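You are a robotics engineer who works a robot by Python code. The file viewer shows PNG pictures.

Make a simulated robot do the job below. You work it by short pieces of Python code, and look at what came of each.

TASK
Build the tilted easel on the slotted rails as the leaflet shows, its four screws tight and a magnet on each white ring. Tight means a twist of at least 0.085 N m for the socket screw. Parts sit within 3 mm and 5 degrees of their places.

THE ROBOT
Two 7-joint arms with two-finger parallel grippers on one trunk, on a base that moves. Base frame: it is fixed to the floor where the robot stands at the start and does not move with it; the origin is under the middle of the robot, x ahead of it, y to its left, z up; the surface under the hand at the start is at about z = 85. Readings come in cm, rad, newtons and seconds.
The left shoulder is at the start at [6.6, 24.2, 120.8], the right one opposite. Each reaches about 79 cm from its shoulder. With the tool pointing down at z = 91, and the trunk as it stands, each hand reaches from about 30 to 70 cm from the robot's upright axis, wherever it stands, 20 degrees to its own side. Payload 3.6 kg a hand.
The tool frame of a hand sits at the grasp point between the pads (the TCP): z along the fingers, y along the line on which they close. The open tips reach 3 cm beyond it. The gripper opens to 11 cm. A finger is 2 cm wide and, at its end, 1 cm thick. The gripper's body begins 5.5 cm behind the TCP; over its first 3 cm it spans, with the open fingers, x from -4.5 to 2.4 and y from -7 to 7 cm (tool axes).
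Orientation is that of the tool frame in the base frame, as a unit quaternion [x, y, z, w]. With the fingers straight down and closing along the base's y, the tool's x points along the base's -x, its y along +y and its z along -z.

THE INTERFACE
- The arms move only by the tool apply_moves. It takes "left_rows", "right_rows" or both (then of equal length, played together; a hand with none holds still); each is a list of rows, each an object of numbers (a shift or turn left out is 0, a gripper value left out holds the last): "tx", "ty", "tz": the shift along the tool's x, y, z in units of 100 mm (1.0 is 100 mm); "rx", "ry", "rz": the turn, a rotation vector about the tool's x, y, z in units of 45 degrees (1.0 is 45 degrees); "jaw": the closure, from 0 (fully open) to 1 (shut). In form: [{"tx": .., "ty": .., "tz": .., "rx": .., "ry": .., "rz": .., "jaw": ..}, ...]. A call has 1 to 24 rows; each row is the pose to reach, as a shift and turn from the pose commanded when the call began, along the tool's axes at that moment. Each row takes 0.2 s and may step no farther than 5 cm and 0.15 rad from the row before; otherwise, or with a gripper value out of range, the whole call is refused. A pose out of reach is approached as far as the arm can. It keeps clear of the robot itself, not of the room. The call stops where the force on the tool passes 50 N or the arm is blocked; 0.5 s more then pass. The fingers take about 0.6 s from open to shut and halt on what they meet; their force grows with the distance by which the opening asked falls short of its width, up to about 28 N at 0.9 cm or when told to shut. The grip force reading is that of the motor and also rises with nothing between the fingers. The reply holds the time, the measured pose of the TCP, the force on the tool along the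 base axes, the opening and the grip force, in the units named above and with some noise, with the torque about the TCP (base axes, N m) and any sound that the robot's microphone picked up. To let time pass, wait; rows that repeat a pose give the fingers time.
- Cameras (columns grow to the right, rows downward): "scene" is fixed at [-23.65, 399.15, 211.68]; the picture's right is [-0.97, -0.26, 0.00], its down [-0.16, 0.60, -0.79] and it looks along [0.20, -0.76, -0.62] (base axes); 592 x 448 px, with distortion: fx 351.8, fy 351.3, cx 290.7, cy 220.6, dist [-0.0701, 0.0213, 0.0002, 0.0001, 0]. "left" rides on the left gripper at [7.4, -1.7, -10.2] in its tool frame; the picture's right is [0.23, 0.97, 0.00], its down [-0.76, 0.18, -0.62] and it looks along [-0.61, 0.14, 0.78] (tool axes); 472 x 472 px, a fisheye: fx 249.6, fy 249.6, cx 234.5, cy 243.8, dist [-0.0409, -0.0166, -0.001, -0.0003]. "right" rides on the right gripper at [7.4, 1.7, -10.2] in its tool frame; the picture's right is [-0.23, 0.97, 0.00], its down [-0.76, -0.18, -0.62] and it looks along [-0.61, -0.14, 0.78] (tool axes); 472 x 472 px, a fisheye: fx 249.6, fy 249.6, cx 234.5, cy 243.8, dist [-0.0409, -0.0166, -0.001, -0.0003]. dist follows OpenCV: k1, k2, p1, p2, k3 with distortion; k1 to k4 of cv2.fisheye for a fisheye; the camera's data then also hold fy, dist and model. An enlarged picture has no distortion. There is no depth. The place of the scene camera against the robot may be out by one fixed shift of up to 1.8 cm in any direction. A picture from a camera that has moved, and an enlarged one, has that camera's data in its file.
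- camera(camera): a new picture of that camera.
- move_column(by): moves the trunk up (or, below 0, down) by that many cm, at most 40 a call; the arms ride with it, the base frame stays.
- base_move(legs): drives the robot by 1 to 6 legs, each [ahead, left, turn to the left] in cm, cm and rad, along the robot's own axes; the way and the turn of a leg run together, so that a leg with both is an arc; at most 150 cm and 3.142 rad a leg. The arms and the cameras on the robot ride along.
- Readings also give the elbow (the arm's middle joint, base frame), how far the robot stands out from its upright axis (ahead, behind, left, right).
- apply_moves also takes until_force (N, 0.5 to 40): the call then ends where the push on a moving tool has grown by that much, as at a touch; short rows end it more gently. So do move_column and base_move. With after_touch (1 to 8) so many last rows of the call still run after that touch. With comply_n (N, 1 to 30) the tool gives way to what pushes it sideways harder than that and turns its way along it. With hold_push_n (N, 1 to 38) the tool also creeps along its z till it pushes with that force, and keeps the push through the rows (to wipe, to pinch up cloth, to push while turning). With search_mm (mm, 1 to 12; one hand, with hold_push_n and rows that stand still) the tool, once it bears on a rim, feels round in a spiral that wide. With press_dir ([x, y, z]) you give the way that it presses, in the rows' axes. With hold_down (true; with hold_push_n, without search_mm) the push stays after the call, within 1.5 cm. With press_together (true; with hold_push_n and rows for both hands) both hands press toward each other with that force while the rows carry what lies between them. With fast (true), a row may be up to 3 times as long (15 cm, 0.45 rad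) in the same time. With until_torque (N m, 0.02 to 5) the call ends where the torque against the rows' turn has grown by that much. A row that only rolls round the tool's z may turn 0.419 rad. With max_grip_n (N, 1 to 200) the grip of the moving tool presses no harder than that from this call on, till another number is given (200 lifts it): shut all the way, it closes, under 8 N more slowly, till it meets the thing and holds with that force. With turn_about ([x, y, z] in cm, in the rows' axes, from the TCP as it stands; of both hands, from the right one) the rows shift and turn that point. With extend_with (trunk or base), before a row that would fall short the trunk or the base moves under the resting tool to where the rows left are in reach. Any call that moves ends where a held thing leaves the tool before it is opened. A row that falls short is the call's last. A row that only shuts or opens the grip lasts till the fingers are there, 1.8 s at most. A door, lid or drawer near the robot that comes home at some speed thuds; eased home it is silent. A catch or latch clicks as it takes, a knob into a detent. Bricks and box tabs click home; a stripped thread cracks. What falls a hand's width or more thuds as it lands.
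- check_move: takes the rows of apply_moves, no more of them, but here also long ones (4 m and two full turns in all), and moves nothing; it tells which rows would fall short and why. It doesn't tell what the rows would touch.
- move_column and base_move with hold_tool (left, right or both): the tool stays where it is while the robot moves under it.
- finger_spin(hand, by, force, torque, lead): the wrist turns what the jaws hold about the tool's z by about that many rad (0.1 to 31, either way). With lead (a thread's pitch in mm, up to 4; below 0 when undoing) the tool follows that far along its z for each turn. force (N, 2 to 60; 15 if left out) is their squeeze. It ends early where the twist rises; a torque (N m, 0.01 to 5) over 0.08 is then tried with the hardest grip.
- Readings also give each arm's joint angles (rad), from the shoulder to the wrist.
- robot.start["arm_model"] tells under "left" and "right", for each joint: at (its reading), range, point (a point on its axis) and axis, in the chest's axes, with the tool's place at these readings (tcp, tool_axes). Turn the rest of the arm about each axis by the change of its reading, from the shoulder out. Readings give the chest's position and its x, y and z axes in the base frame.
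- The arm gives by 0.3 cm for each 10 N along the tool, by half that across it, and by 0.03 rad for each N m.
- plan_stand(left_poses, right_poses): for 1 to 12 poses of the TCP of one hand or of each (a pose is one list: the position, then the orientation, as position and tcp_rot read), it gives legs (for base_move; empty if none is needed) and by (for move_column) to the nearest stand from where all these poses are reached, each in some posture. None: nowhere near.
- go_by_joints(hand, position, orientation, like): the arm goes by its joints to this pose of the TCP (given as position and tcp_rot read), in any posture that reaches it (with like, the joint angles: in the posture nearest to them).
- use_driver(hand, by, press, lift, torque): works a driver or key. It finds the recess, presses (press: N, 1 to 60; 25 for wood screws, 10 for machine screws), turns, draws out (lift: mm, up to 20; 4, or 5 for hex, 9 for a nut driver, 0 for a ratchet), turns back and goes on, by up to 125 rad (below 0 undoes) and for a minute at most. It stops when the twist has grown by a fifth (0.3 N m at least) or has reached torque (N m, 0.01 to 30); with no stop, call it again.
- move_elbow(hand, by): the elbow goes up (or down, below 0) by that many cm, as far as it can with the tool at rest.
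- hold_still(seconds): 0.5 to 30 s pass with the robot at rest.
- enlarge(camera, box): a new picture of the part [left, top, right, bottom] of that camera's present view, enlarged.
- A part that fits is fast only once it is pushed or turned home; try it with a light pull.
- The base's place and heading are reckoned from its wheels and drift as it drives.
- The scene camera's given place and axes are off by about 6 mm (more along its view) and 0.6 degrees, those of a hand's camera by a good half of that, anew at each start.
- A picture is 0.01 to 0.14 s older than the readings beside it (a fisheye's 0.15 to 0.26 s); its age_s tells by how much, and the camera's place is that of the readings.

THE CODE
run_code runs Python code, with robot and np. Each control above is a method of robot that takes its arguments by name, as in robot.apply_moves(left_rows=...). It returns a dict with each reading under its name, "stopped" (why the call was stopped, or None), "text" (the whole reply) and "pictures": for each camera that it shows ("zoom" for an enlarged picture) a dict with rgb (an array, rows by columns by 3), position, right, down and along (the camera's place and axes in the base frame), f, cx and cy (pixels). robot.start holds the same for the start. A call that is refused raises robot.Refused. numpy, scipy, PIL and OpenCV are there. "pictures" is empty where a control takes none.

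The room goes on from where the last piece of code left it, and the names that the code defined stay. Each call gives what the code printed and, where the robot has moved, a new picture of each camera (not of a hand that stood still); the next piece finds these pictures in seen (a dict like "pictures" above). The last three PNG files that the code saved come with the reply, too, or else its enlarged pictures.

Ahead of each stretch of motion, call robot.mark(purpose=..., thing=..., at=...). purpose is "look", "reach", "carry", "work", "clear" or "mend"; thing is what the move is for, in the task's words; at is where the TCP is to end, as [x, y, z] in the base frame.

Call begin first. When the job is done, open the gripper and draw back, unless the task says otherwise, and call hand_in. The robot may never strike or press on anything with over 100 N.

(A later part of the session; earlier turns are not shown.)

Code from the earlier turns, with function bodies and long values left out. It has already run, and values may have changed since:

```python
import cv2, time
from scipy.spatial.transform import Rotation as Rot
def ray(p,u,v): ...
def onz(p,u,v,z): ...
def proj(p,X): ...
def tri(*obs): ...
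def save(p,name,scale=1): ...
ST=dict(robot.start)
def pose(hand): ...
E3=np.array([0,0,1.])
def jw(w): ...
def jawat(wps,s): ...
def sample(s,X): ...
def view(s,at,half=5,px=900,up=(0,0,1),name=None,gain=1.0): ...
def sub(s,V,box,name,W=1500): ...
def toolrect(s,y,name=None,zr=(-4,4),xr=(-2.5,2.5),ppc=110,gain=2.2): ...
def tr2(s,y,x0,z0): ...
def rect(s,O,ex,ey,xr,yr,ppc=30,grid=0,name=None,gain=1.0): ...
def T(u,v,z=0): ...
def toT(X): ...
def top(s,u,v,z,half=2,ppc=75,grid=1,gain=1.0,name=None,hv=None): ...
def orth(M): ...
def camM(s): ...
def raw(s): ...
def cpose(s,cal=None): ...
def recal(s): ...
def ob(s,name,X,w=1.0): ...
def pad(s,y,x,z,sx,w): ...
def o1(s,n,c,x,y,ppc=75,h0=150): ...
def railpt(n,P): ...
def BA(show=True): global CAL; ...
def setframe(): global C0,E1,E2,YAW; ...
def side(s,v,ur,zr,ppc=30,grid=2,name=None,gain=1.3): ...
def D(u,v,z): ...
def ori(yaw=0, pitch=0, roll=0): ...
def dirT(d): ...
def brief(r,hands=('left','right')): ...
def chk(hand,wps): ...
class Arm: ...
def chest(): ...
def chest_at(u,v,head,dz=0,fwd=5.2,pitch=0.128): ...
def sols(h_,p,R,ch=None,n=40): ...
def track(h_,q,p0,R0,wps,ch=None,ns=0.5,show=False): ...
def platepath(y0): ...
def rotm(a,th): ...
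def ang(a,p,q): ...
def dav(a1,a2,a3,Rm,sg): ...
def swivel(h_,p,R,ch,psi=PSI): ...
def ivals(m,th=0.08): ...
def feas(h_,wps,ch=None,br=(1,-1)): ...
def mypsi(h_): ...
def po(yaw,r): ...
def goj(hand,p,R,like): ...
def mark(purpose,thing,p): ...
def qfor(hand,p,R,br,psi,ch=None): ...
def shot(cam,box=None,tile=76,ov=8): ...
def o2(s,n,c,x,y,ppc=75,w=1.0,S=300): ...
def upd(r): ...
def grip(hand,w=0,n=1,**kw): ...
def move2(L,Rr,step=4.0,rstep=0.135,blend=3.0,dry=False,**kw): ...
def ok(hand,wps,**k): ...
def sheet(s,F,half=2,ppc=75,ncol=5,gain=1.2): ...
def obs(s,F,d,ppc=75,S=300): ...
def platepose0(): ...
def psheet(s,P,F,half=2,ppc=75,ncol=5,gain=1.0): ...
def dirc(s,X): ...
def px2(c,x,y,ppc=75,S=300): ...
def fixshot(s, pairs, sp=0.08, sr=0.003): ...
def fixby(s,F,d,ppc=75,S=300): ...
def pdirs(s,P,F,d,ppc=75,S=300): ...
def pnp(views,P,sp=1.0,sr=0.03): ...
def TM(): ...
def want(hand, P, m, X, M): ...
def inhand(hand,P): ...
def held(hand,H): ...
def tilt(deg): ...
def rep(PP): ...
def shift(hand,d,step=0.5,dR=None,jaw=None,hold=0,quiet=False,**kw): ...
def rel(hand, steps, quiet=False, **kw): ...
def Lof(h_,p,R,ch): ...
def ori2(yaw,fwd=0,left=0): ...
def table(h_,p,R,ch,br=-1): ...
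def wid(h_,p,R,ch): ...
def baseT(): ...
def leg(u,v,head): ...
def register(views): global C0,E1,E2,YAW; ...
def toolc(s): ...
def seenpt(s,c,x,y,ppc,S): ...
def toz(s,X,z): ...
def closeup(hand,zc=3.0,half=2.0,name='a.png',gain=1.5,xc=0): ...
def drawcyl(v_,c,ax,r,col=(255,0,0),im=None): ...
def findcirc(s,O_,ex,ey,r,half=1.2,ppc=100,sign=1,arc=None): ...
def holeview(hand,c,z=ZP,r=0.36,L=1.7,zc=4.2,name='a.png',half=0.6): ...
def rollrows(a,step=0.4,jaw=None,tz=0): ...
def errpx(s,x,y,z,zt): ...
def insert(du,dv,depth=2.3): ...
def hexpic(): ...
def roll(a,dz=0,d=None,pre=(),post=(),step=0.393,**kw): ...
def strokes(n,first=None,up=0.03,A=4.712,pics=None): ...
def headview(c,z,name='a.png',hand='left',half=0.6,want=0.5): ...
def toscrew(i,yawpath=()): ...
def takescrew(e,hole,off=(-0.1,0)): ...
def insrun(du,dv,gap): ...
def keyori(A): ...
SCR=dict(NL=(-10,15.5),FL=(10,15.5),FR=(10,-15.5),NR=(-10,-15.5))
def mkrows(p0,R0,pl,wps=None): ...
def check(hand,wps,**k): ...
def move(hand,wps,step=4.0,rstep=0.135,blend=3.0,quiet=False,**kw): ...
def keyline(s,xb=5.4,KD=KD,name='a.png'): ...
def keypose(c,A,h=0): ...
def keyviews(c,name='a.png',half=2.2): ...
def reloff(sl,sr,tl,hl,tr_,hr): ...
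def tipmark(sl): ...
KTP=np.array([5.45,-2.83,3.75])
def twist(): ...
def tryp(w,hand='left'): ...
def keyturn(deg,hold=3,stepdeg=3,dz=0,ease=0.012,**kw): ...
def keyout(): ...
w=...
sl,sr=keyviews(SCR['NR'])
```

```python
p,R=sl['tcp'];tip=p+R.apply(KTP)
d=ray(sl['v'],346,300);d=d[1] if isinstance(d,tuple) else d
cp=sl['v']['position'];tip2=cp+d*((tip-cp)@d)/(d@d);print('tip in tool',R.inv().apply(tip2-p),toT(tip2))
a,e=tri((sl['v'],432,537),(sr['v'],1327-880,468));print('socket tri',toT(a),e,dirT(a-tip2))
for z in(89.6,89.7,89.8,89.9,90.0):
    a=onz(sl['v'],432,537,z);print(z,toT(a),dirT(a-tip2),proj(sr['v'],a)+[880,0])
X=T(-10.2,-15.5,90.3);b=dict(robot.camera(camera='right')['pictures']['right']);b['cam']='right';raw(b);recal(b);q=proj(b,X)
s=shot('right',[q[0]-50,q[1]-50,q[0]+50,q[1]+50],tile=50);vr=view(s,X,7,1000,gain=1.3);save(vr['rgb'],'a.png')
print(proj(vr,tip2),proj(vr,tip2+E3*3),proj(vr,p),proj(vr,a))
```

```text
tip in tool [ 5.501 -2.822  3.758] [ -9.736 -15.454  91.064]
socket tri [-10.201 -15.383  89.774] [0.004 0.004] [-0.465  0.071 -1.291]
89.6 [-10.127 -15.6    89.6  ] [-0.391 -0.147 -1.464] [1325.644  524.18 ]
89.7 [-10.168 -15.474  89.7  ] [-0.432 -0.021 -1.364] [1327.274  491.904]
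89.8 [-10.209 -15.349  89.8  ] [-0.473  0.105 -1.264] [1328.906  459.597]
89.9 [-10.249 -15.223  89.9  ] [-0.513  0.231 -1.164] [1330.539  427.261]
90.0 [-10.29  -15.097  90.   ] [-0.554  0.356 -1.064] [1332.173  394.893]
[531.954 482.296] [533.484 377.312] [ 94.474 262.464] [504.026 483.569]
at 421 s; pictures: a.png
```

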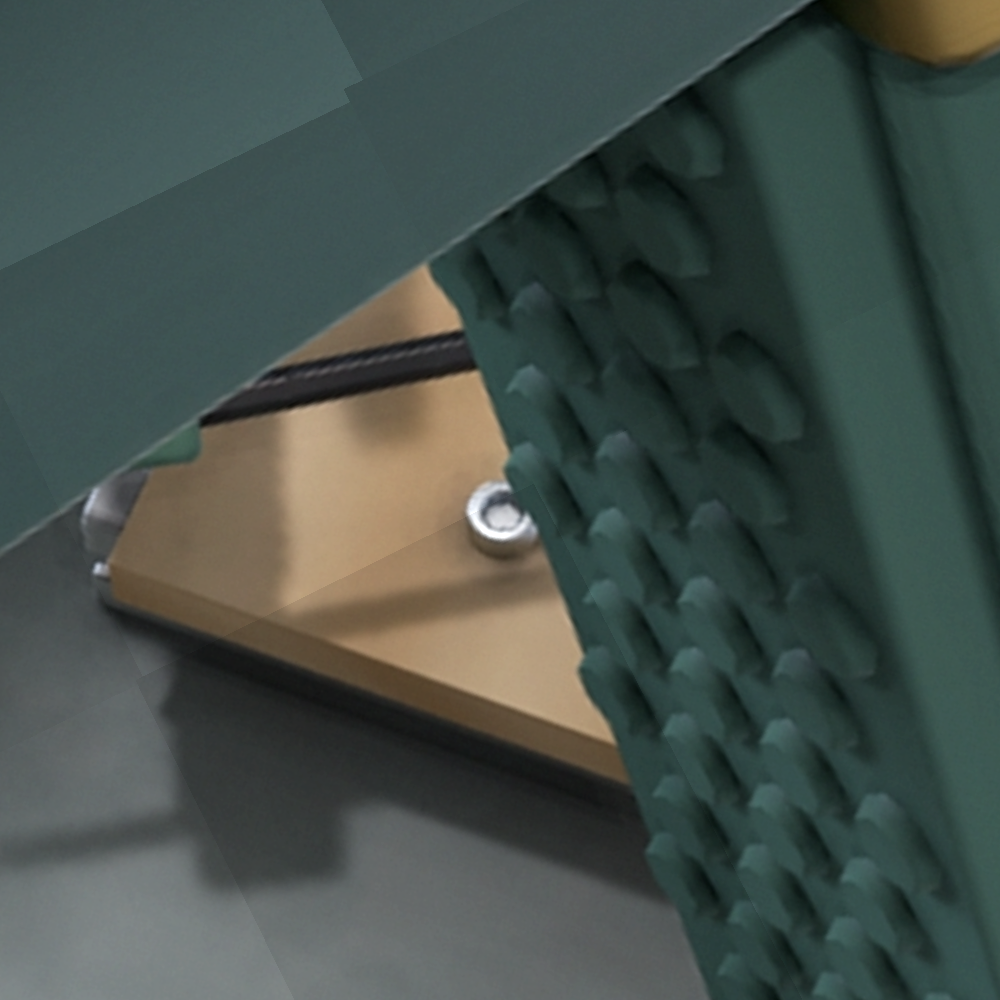

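```python
bend=tip2+E3*3.35;arm=[bend-R.apply([t,0,0]) for t in(0.9,2,3.5)];pa=proj(vr,arm);print(pa)
ya=np.interp(pa[:,0],[270,470],[391,351]);dy=(ya-pa[:,1]).mean();print(ya-pa[:,1])
for z in(89.6,89.7,89.8,89.9,90.0):
    a=onz(sl['v'],432,537,z);print(z,dirT(a-tip2),proj(vr,a)+[0,dy])
```

```text
[[465.913 373.679]
 [382.896 385.029]
 [269.333 400.554]]
[-21.862 -16.608  -9.554]
89.6 [-0.391 -0.147 -1.464] [501.694 513.735]
89.7 [-0.432 -0.021 -1.364] [502.276 502.208]
89.8 [-0.473  0.105 -1.264] [502.859 490.67 ]
89.9 [-0.513  0.231 -1.164] [503.442 479.121]
90.0 [-0.554  0.356 -1.064] [504.026 467.561]
at 421 s; pictures: none, as the robot has not moved
```

```python
mark('work','near-right socket screw',pose('left')[0]+D(-0.44,0,-1.6))
p0,R0=pose('left');rv=-E3*np.radians(3);c=p0+R0.apply(KTP);dp=c+Rot.from_rotvec(rv).apply(p0-c)-p0
r=rel('left',[(dp*0.7+D(-0.3,0.0,-0.45),rv*0.7),(dp+D(-0.44,0.0,-0.85),rv)])
sl,sr=keyviews(SCR['NR']);print(tipmark(sl),toT(sl['tcp'][0]+sl['tcp'][1].apply(KTP)))
```

```text
left T [-16.114 -16.212  94.47 ] z [ 0.398 -0.77  -0.498] y [ 0.227 -0.443  0.867] F [ 0.8 -0.  -0.7] M [-0.03 -0.    0.05] w 0.41 g 28.0
   elbow [-31.8  26.1 102.6] q [0.108, 0.487, -1.084, 2.142, 0.187, -0.819, -1.019]
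t 421.5 stopped: None chest [21.82, 7.17, 131.3] base [20.04, 8.15, -0.515]
  | left joints allow a turn about the tool's z of: [3.84, -2.269]
[456.102 474.253] [-10.314 -15.411  90.17 ]
at 422 s; pictures: scene, left, a.png
```

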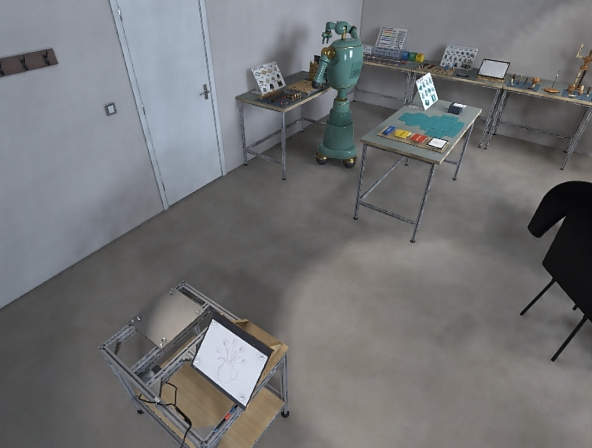

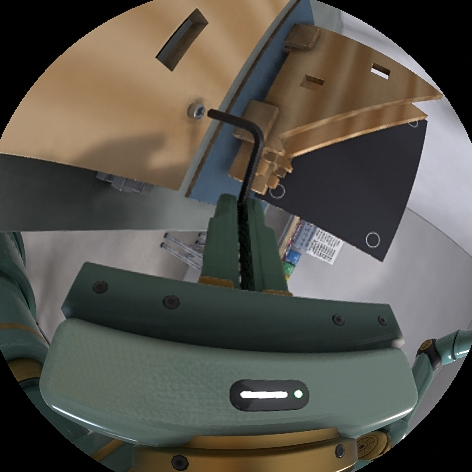

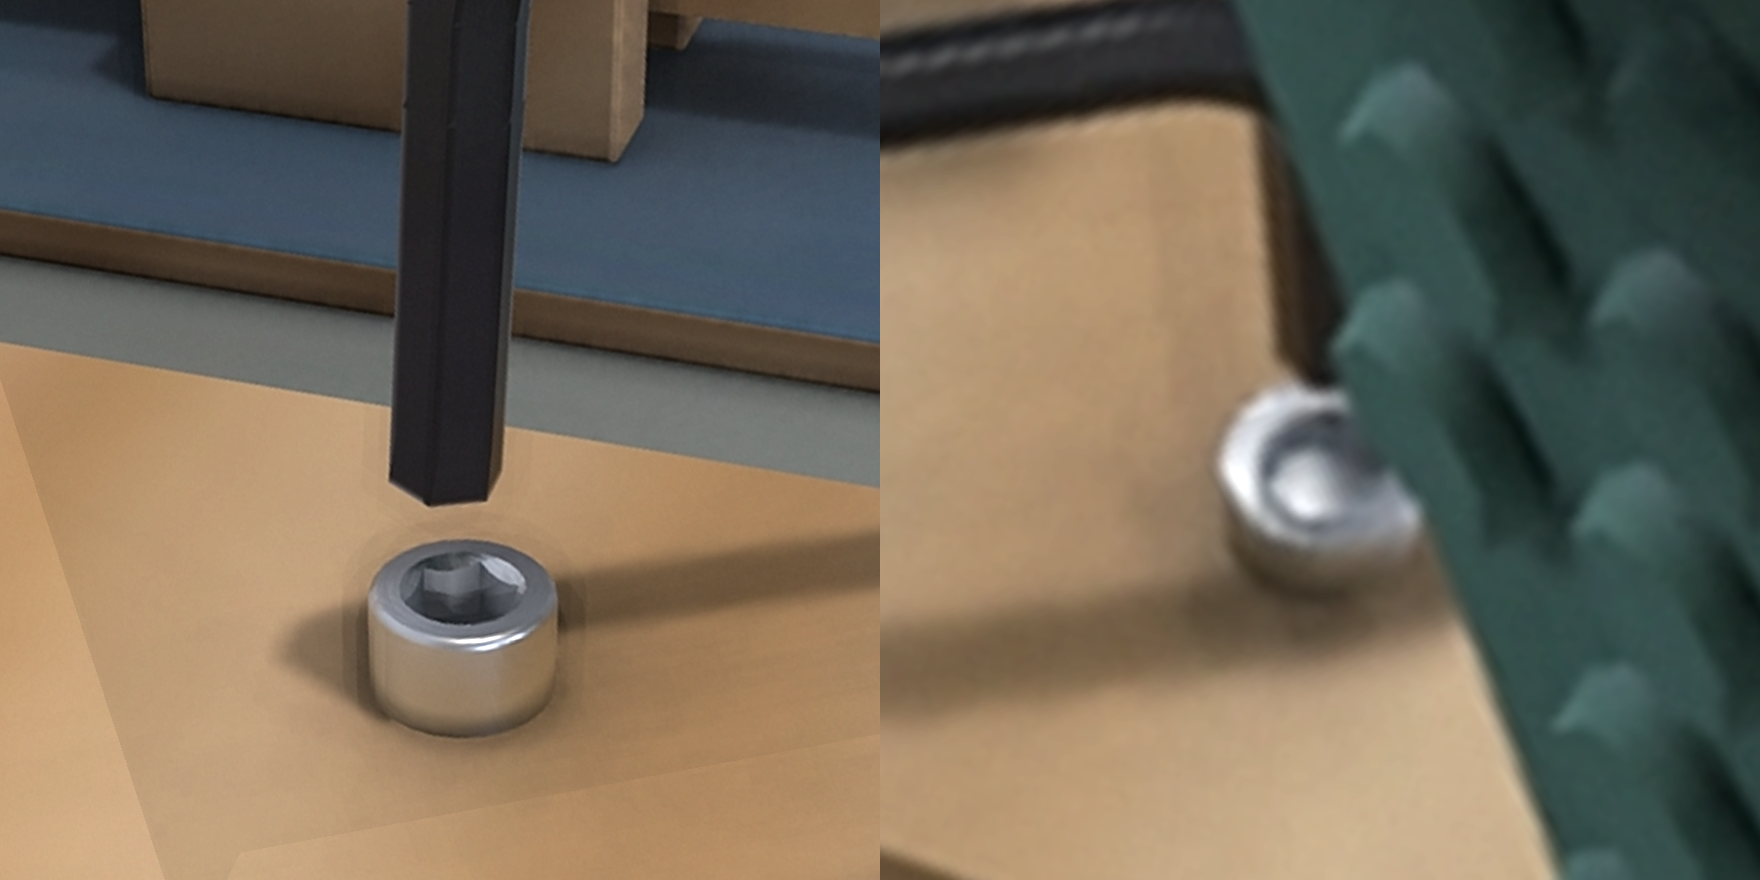

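```python
d=reloff(sl,sr,(447,472),(464,588),(1330,338),(1318,462))
dd=dirT(d);h0=dd[2]
r=rel('left',[(D(dd[0],dd[1],z),) for z in(h0+0.25,h0+0.08,h0-0.08,h0-0.2,h0-0.32)],until_force=4)
sl,sr=keyviews(SCR['NR']);print(tipmark(sl),toT(sl['tcp'][0]+sl['tcp'][1].apply(KTP)))
```

```text
tip [-10.359 -15.018  90.431] [0.024 0.024] socket [-10.345 -15.284  89.567] [0.048 0.048] offset [ 0.014 -0.266 -0.864] tip in tool [ 5.59  -2.789  3.299]
left T [-16.052 -16.488  94.12 ] z [ 0.399 -0.773 -0.492] y [ 0.219 -0.441  0.87 ] F [-0.3 -0.4  1. ] M [-0.01 -0.07  0.02] w 0.41 g 28.1
   elbow [-31.9  25.9 102.5] q [0.105, 0.478, -1.087, 2.117, 0.162, -0.792, -1.025]
t 422.8 stopped: stopped in row 4 (left hand): the force on the tool changed by as much as was asked; the commanded pose now lies on the row's line, as far along as the tool got chest [21.8, 7.17, 131.3] base [20.04, 8.15, -0.515]
  | left joints allow a turn about the tool's z of: [3.84, -2.269]
  | stopped in row 4 (left hand): the force on the tool changed by as much as was asked; the commanded pose now lies on the row's line, as far along as the tool got
[485.387 522.345] [-10.374 -15.734  89.701]
at 423 s; pictures: scene, left, a.png
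```

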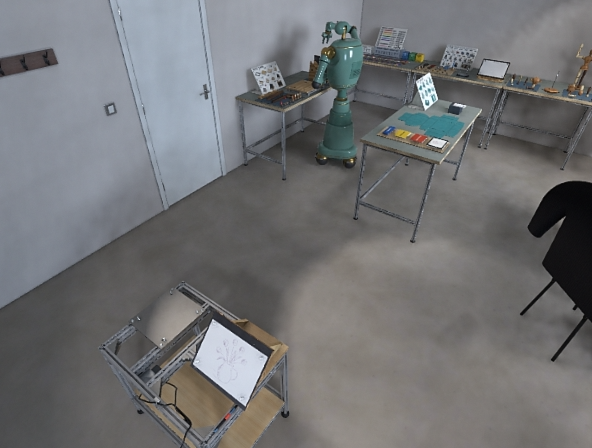

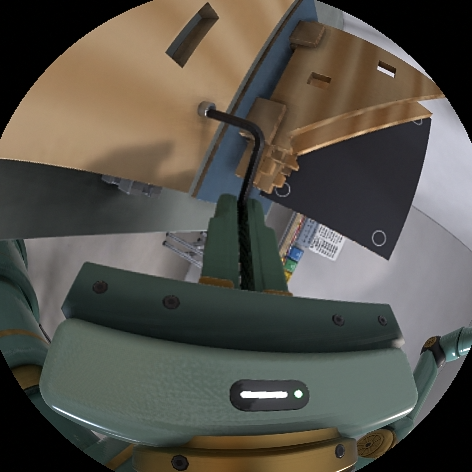

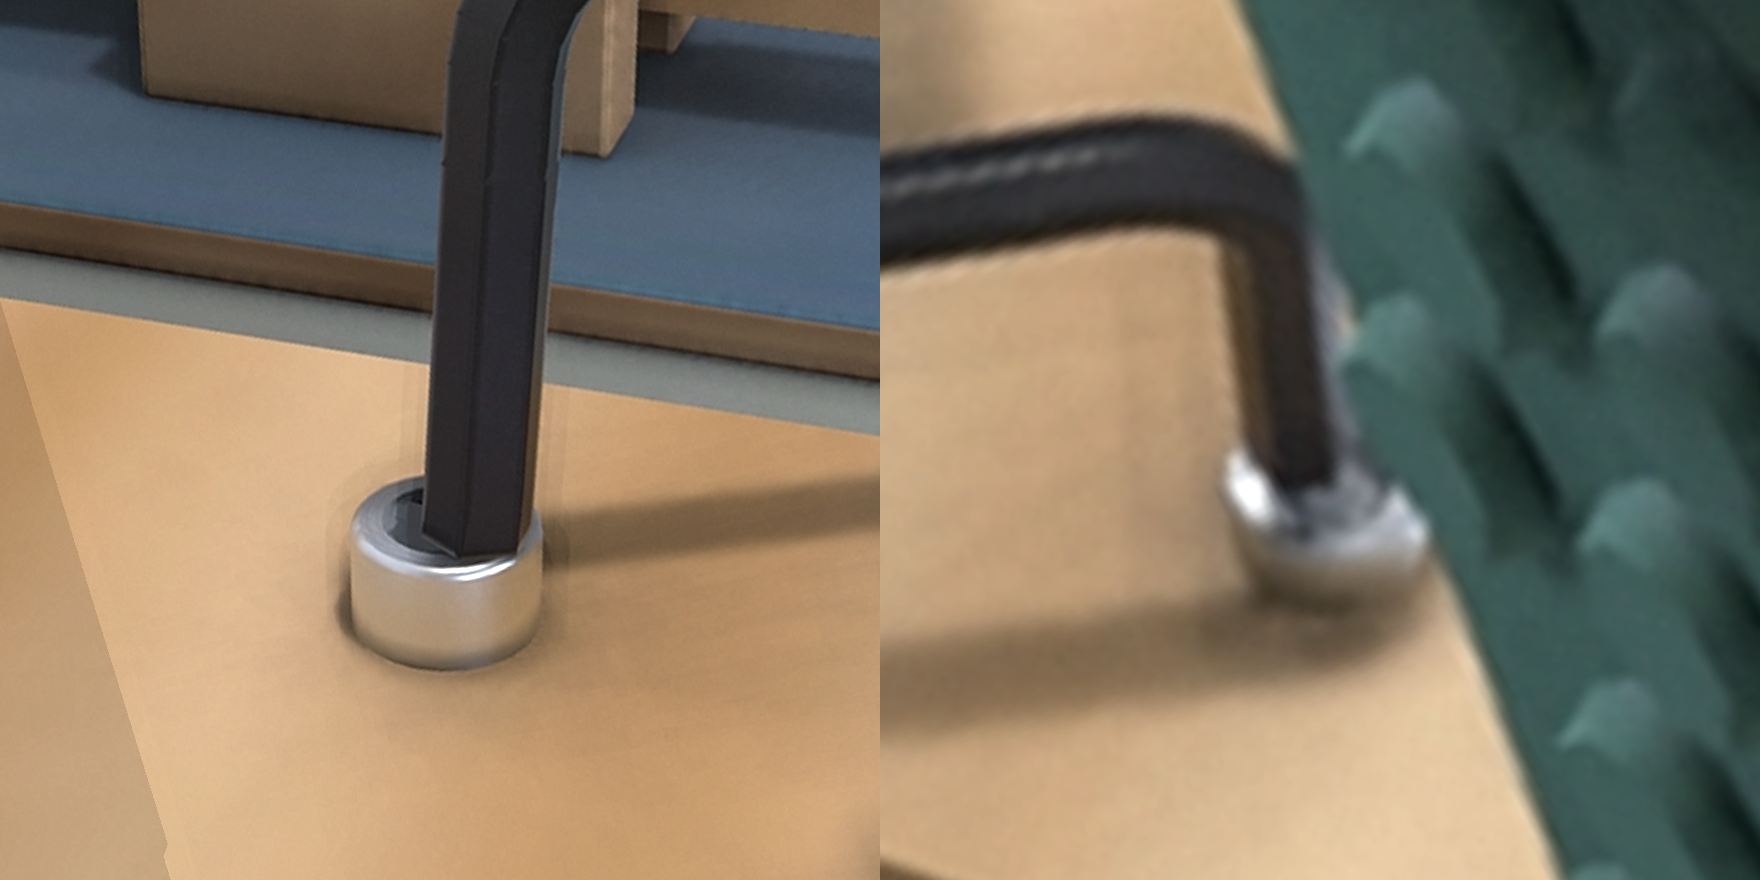

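```python
d=reloff(sl,sr,(478,523),(447,522),(1298,445),(1325,477))
p,R=sl['tcp'];tip=p+R.apply(KTP)
for dz in(0,0.05,0.1):
    a=onz(sl['v'],478,523,tip[2]);b=onz(sl['v'],447,522,tip[2]-dz);print(dz,dirT(b-a),proj(sr['v'],b)-proj(sr['v'],a))
```

```text
tip [-10.399 -15.392  89.908] [0.037 0.037] socket [-10.215 -15.472  89.83 ] [0.032 0.032] offset [ 0.183 -0.08  -0.078] tip in tool [ 5.585 -2.808  3.374]
0 [0.155 0.04  0.   ] [31.539  3.577]
0.05 [ 0.179 -0.035 -0.05 ] [30.456 21.95 ]
0.1 [ 0.203 -0.11  -0.1  ] [29.373 40.317]
at 423 s; pictures: none, as the robot has not moved
```

```python
r=rel('left',[(D(0.1,-0.03,0.1),),(D(0.18,-0.06,0.08),),(D(0.18,-0.06,-0.05),),(D(0.18,-0.06,-0.2),),(D(0.18,-0.06,-0.35),)],until_force=4)
sl,sr=keyviews(SCR['NR']);print(tipmark(sl),toT(sl['tcp'][0]+sl['tcp'][1].apply(KTP)))
```

```text
left T [-15.85  -16.626  93.8  ] z [ 0.401 -0.767 -0.501] y [ 0.218 -0.452  0.865] F [1.6 0.7 2.7] M [ 0.06 -0.19  0.01] w 0.41 g 28.2
   elbow [-31.6  25.8 102.1] q [0.11, 0.469, -1.089, 2.107, 0.162, -0.801, -1.026]
t 424.1 stopped: None chest [21.81, 7.19, 131.3] base [20.04, 8.15, -0.515]
  | left joints allow a turn about the tool's z of: [3.84, -2.269]
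[450.536 550.274] [-10.164 -15.811  89.443]
at 424 s; pictures: scene, a.png
```

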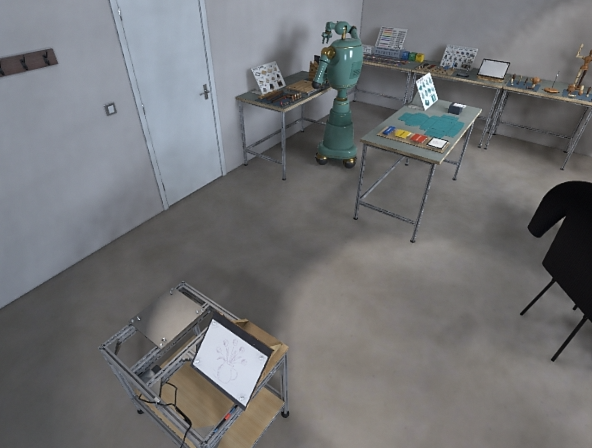

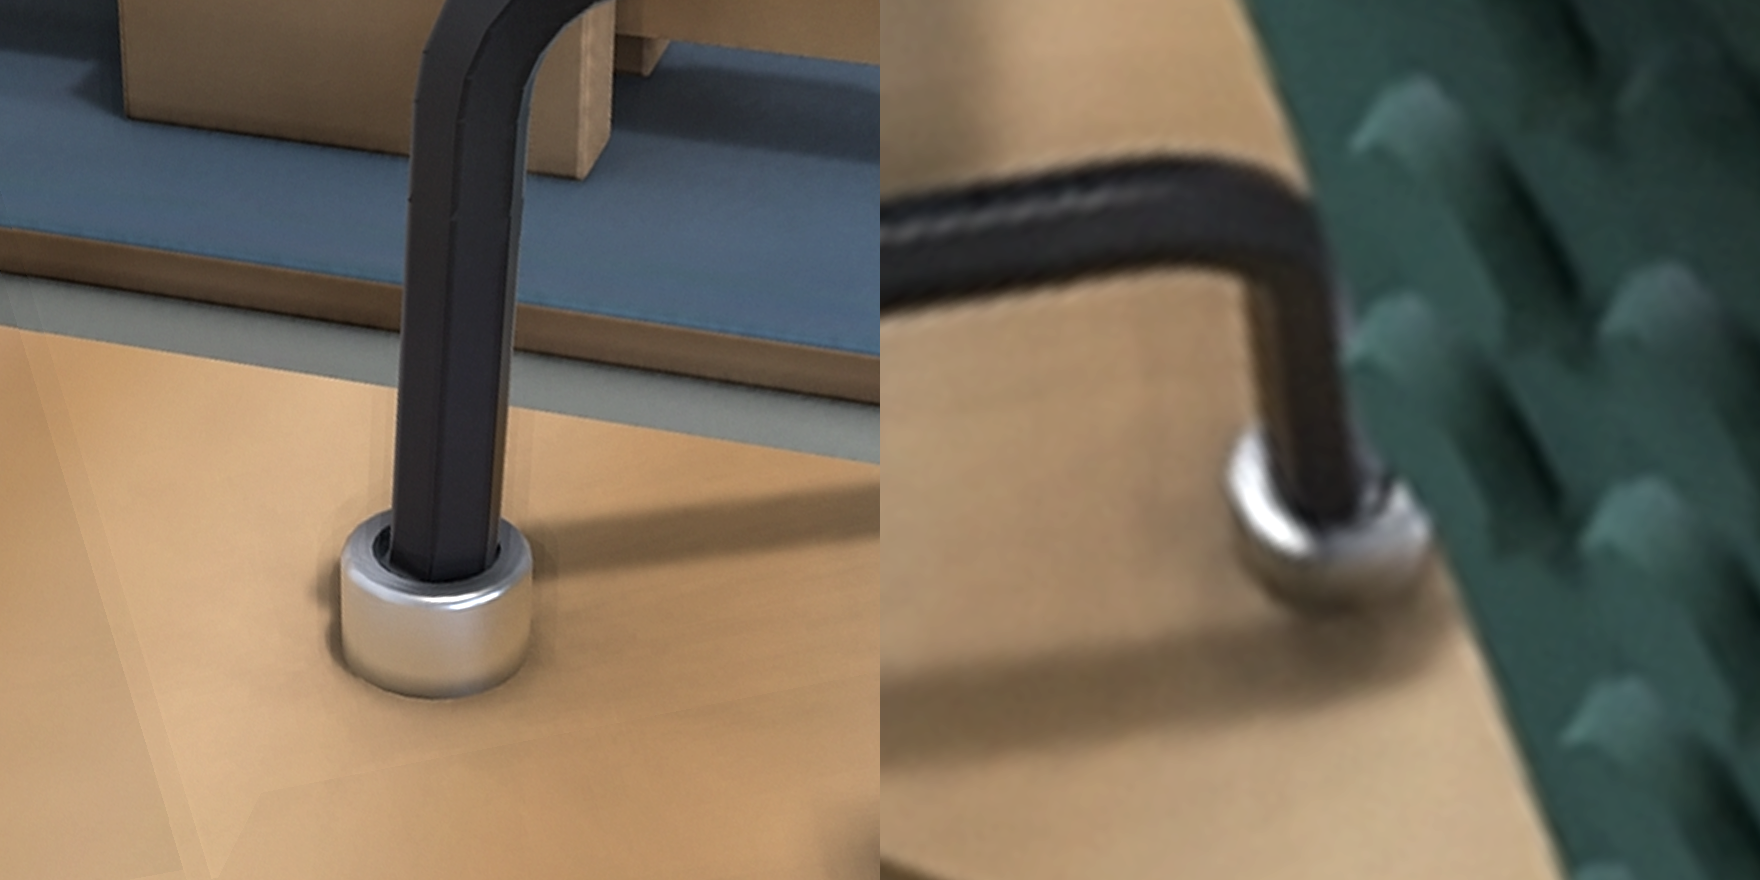

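```python
p0,R0=pose('left');c=p0+R0.apply(KTP);rv=D(-0.25,0.97,0)*np.radians(2.2);dp=c+Rot.from_rotvec(rv).apply(p0-c)-p0
r=rel('left',[(dp*0.5+D(0.03,0.01,0.03),rv*0.5),(dp+D(0.05,0.02,0.0),rv),(dp+D(0.05,0.02,-0.1),rv),(dp+D(0.05,0.02,-0.2),rv)],until_force=4)
sl,sr=keyviews(SCR['NR']);print(tipmark(sl),toT(sl['tcp'][0]+sl['tcp'][1].apply(KTP)))
```

```text
left T [-15.688 -16.489  93.82 ] z [ 0.38  -0.776 -0.504] y [ 0.252 -0.438  0.863] F [ 1.6 -0.6  4.4] M [ 0.03 -0.2  -0.02] w 0.41 g 28.1
   elbow [-30.8  26.1 102.9] q [0.129, 0.483, -1.089, 2.107, 0.215, -0.792, -1.016]
t 425.2 stopped: None chest [21.8, 7.16, 131.3] base [20.03, 8.15, -0.515]
  | left joints allow a turn about the tool's z of: [3.84, -2.269]
[440.146 554.71 ] [-10.135 -15.751  89.452]
at 425 s; pictures: scene, a.png
```

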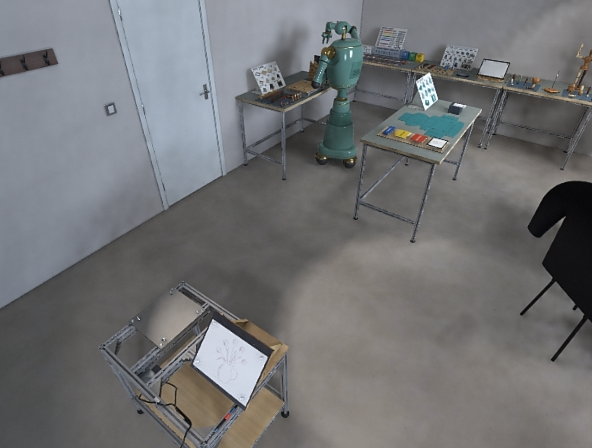

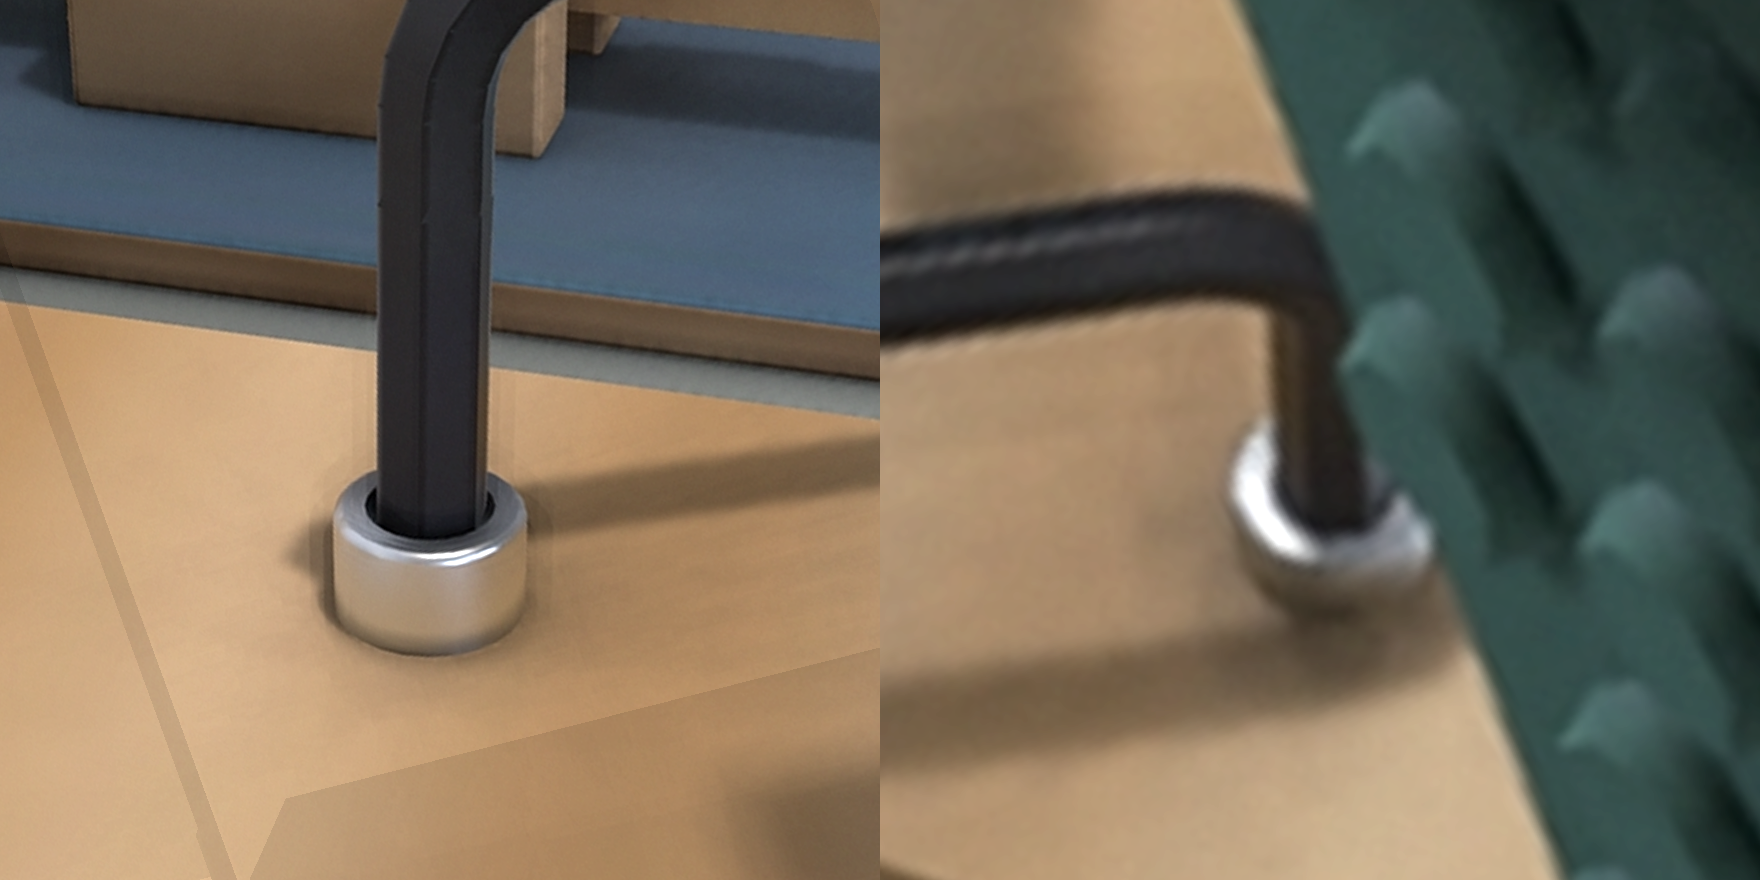

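```python
KTP=np.array([5.5,-2.82,3.72]);ST.pop('left_mean force',None)
keyturn(54,hold=5,stepdeg=3.5,dz=0.04,until_torque=0.35)
sl,sr=keyviews(SCR['NR']);print(tipmark(sl))
```

```text
A -118.6 twist 0.081 Mz -0.11 [-3.1 -1.7  2.2] w 0.41 q [0.541, 0.548, -1.335] None []
[442.91  572.484]
at 430 s; pictures: scene, left, a.png
```

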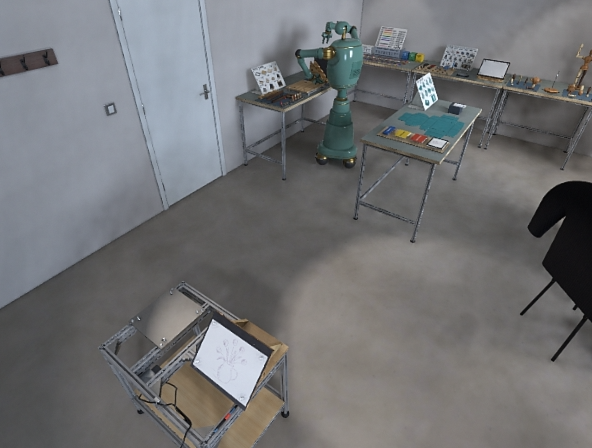

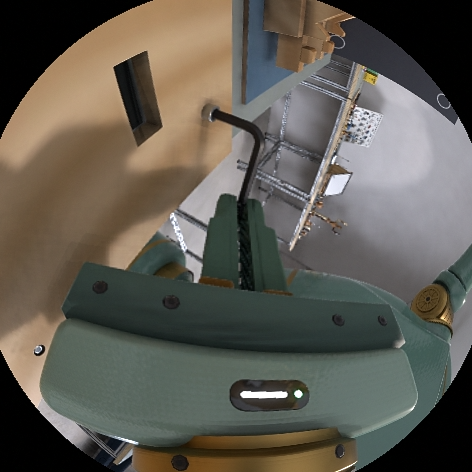

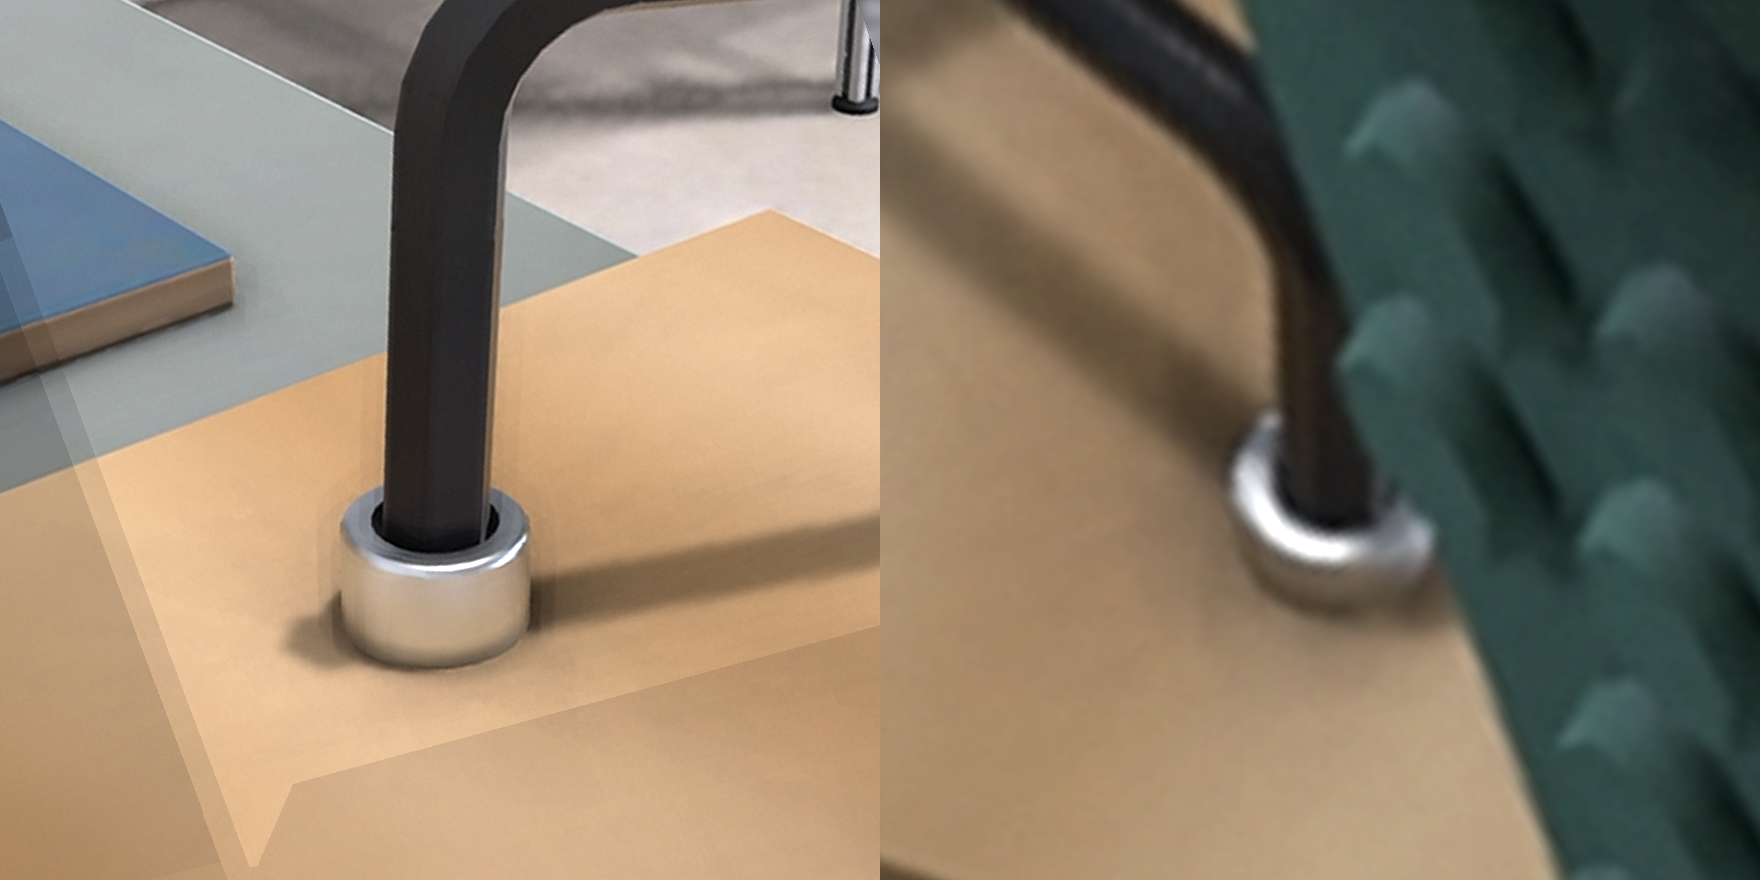

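```python
brief(None,('left',));print(mypsi('left'))
p0,R0=pose('left');c=p0+R0.apply(KTP);w=[]
for d in (8,15,22,30):
    rv=-E3*np.radians(d);w.append((c+Rot.from_rotvec(rv).apply(p0-c),Rot.from_rotvec(rv)*R0))
feas('left',w);tryp(w)
keyturn(15,hold=5,stepdeg=3,ease=0.006)
sl,sr=keyviews(SCR['NR']);print(tipmark(sl))
```

```text
left T [-14.327 -11.643  93.82 ] z [-0.413 -0.76  -0.501] y [-0.201 -0.461  0.864] F [-1.9 -2.   1.8] M [-0.1   0.05 -0.11] w 0.41 g 28.3
   elbow [ -5.5  18.6 127.4] q [1.587, 0.335, -2.564, 1.777, 0.541, 0.548, -1.335]
135.0
[-14. -11.  94.] L44  +1:[(10, 130)][-2.   1.6 -0.3]  -1:[(-10, 90), (130, 130)][ 2.  -2.  -2.3]
[-13. -11.  94.] L46  +1:[(15, 130)][-1.7  1.4 -0.3]  -1:[(0, 85)][ 2.1 -2.  -2.3]
[-13. -10.  94.] L48  +1:[(20, 130)][-1.3  1.3 -0.5]  -1:[(10, 85)][ 2.2 -2.2 -2.3]
[-12. -10.  94.] L50  +1:[(25, 135)][-1.4  1.5 -0.7]  -1:[(15, 85)][ 2.3 -2.3 -2.4]
5 every row is in reach 
A -133.3 twist 0.119 Mz -0.09 [-2.9 -2.4  1.6] w 0.41 q [0.068, 0.834, -1.126] None []
[410.895 594.889]
at 432 s; pictures: scene, left, a.png
```

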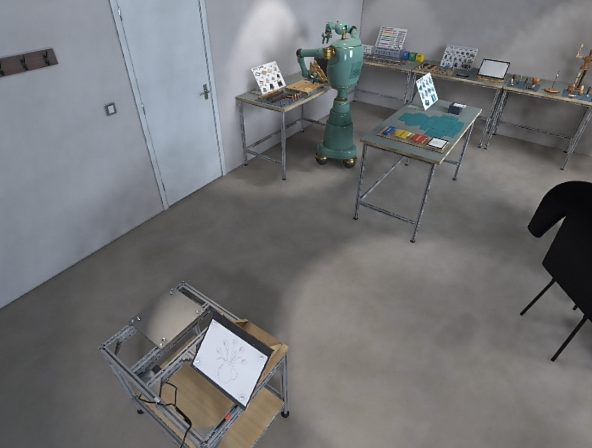

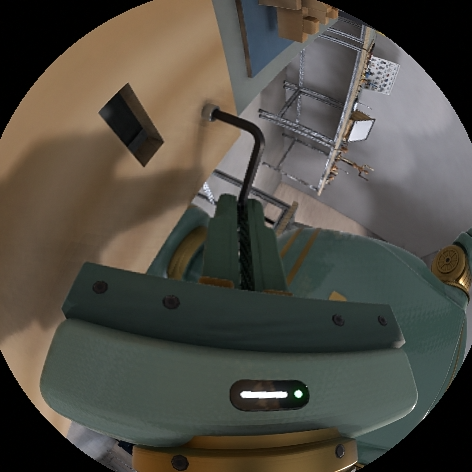

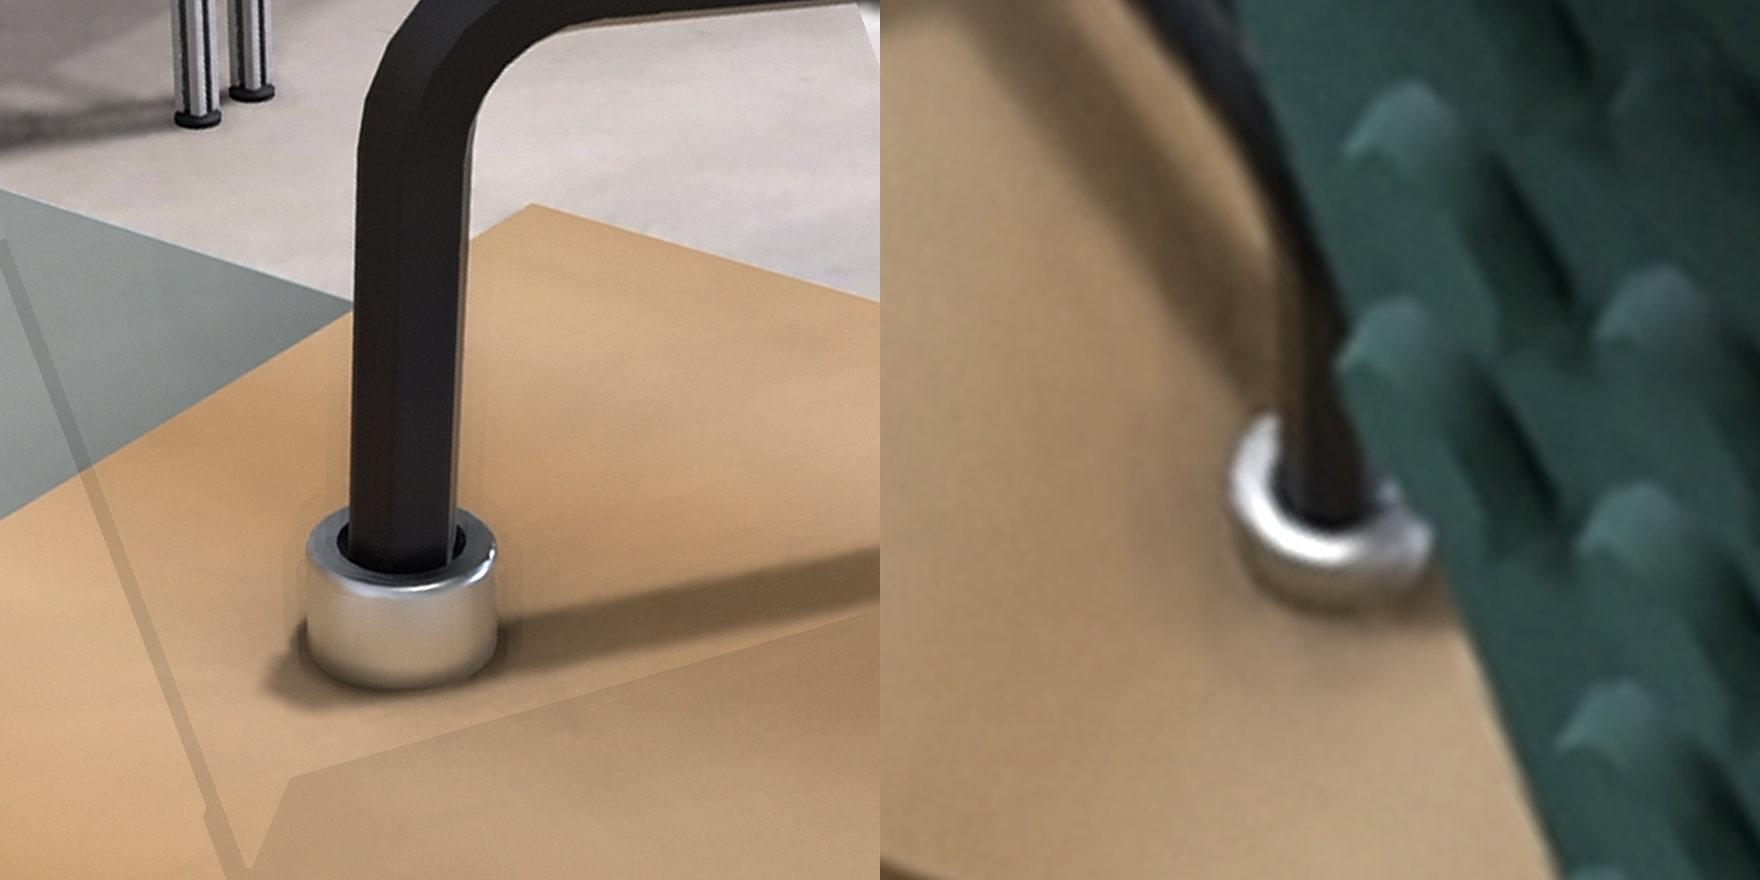

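```python
keyturn(6,hold=5,stepdeg=3,ease=0.004)
brief(None,('left',));print(mypsi('left'))
w=[keypose(SCR['NL'],a,0) for a in (-41,-60,-80,-101,-120,-140,-160,-175)];feas('left',w)
print('home')
Rh=ori2(90,30);ph=T(-6.38,32.85,89.32)
feas('left',[(ph,Rh),(ph+E3*8,Rh),(T(-6,28,101),ori2(40,27)),(T(-6,24,101),ori2(-30,20)),(T(-10,20,101),ori(-100,0,25)),(T(-12,18,100),ori(-140,0,50))])
```

```text
A -139.5 twist 0.223 Mz -0.11 [-5.3 -2.7  1.8] w 0.41 q [-0.075, 0.962, -1.103] None []
left T [-12.658 -10.401  93.86 ] z [-0.656 -0.56  -0.506] y [-0.351 -0.367  0.861] F [-4.6 -3.2  1.7] M [-0.05  0.15 -0.11] w 0.41 g 27.7
   elbow [ -5.1  15.3 127.7] q [1.59, 0.23, -2.557, 1.513, -0.075, 0.962, -1.103]
140.0
[-15.  13.  94.] L30  +1:[(15, 90), (100, 105), (135, 145)][-2.3  1.3 -0. ]  -1:[(15, 145)][ 1.5 -1.3 -2.5]
[-16.  14.  94.] L33  +1:[(10, 140)][-2.4  1.8 -0.4]  -1:[(0, 90), (110, 110), (125, 140)][ 1.9 -1.8 -2.4]
[-16.  16.  94.] L37  +1:[(20, 135)][-2.3  2.  -0.6]  -1:[(10, 80), (115, 115)][ 2.2 -2.3 -2.3]
[-15.  18.  94.] L42  +1:[(30, 130)][-2.1  2.  -0.8]  -1:[(30, 80)][ 2.4 -2.1 -2.5]
[-14.  20.  94.] L46  +1:[(45, 130)][-1.7  1.9 -1. ]  -1:[(45, 80)][ 2.6 -2.2 -2.7]
[-12.  21.  94.] L49  +1:[(60, 135)][-1.5  1.9 -1.3]  -1:[(75, 80)][ 2.8 -2.3 -2.9]
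[-10.  21.  94.] L51  +1:[(80, 135)][-1.7  2.1 -1.6]  -1:[]
[-9. 21. 94.] L52  +1:[(90, 135)][-1.8  2.2 -1.8]  -1:[]
home
[-6. 33. 89.] L37  +1:[(-40, -40)][2.6 1.9 2.8]  -1:[(-40, 110)][ 1.  -1.6  1.7]
[-6. 33. 97.] L33  +1:[(-55, -25), (0, 0), (65, 95)][-2.7  1.  -1.2]  -1:[(-55, 95)][ 1.1 -2.2  1.7]
[ -6.  28. 101.] L29  +1:[(-30, 15), (80, 95)][2.1 2.6 2.1]  -1:[(-30, 95)][ 1.1 -2.6  1. ]
[ -6.  24. 101.] L28  +1:[(5, 30), (100, 100)][2.3 2.7 1.4]  -1:[(5, 100)][ 1.4 -2.7  0.5]
[-10.  20. 101.] L24  +1:[]  -1:[]
[-12.  18. 100.] L28  +1:[(15, 90), (145, 145)][-2.7  2.  -0.1]  -1:[(-5, 90), (145, 145)][ 2.  -2.6 -1.7]
at 433 s; pictures: scene, left
```

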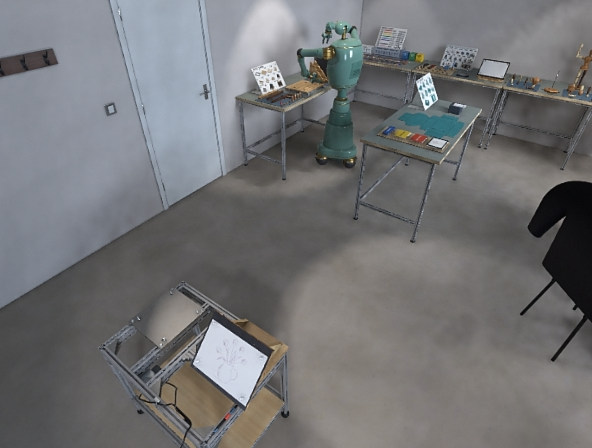

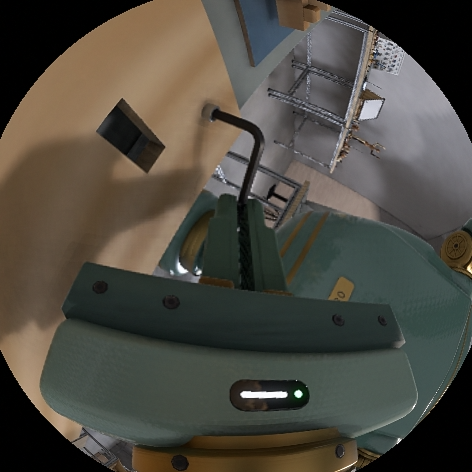

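```python
b=dict(robot.camera(camera='left')['pictures']['left']);b['cam']='left';raw(b);recal(b);p,R=toolc(b)
for px in[(85,263),(390,305),(62,312),(403,345),(42,375),(415,400),(48,405),(412,425)]:
    d=ray(b,*px);d=d[1] if isinstance(d,tuple) else d
    dl=R.inv().apply(d);cl=R.inv().apply(b['position']-p)
    print(px,[ (cl+dl*(z-cl[2])/dl[2]).round(1) for z in(-5.5,)],[ (cl+dl*(x-cl[0])/dl[0]).round(1) for x in(2.4,)])
b=dict(robot.camera(camera='right')['pictures']['right']);save(cv2.resize(b['rgb'],None,fx=2,fy=2),'b.png')
q=proj(seen['scene'],pose('left')[0]);print(q)
s=shot('scene',[q[0]-40,q[1]-50,q[0]+60,q[1]+30],tile=100)
save(view(s,pose('left')[0]+E3*8,35,900)['rgb'],'a.png')
```

```text
(85, 263) [array([ 2. , -5.7, -5.5])] [array([ 2.4, -5.4, -5.8])]
(390, 305) [array([ 2. ,  5.9, -5.5])] [array([ 2.4,  5.4, -5.8])]
(62, 312) [array([-1.8, -8. , -5.5])] [array([ 2.4, -5.4, -7.7])]
(403, 345) [array([-1.8, 11. , -5.5])] [array([ 2.4,  5.2, -7.7])]
(42, 375) [array([-22.2, -20.4,  -5.5])] [array([ 2.4, -5.3, -9.6])]
(415, 400) [array([-44.8,  67.4,  -5.5])] [array([  2.4,   5. , -10. ])]
(48, 405) [array([-130. ,  -77.3,   -5.5])] [array([  2.4,  -5. , -10.3])]
(412, 425) [array([ 75.5, -86.5,  -5.5])] [array([  2.4,   4.6, -10.9])]
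[320.41   79.927]
at 433 s; pictures: b.png, a.png
```

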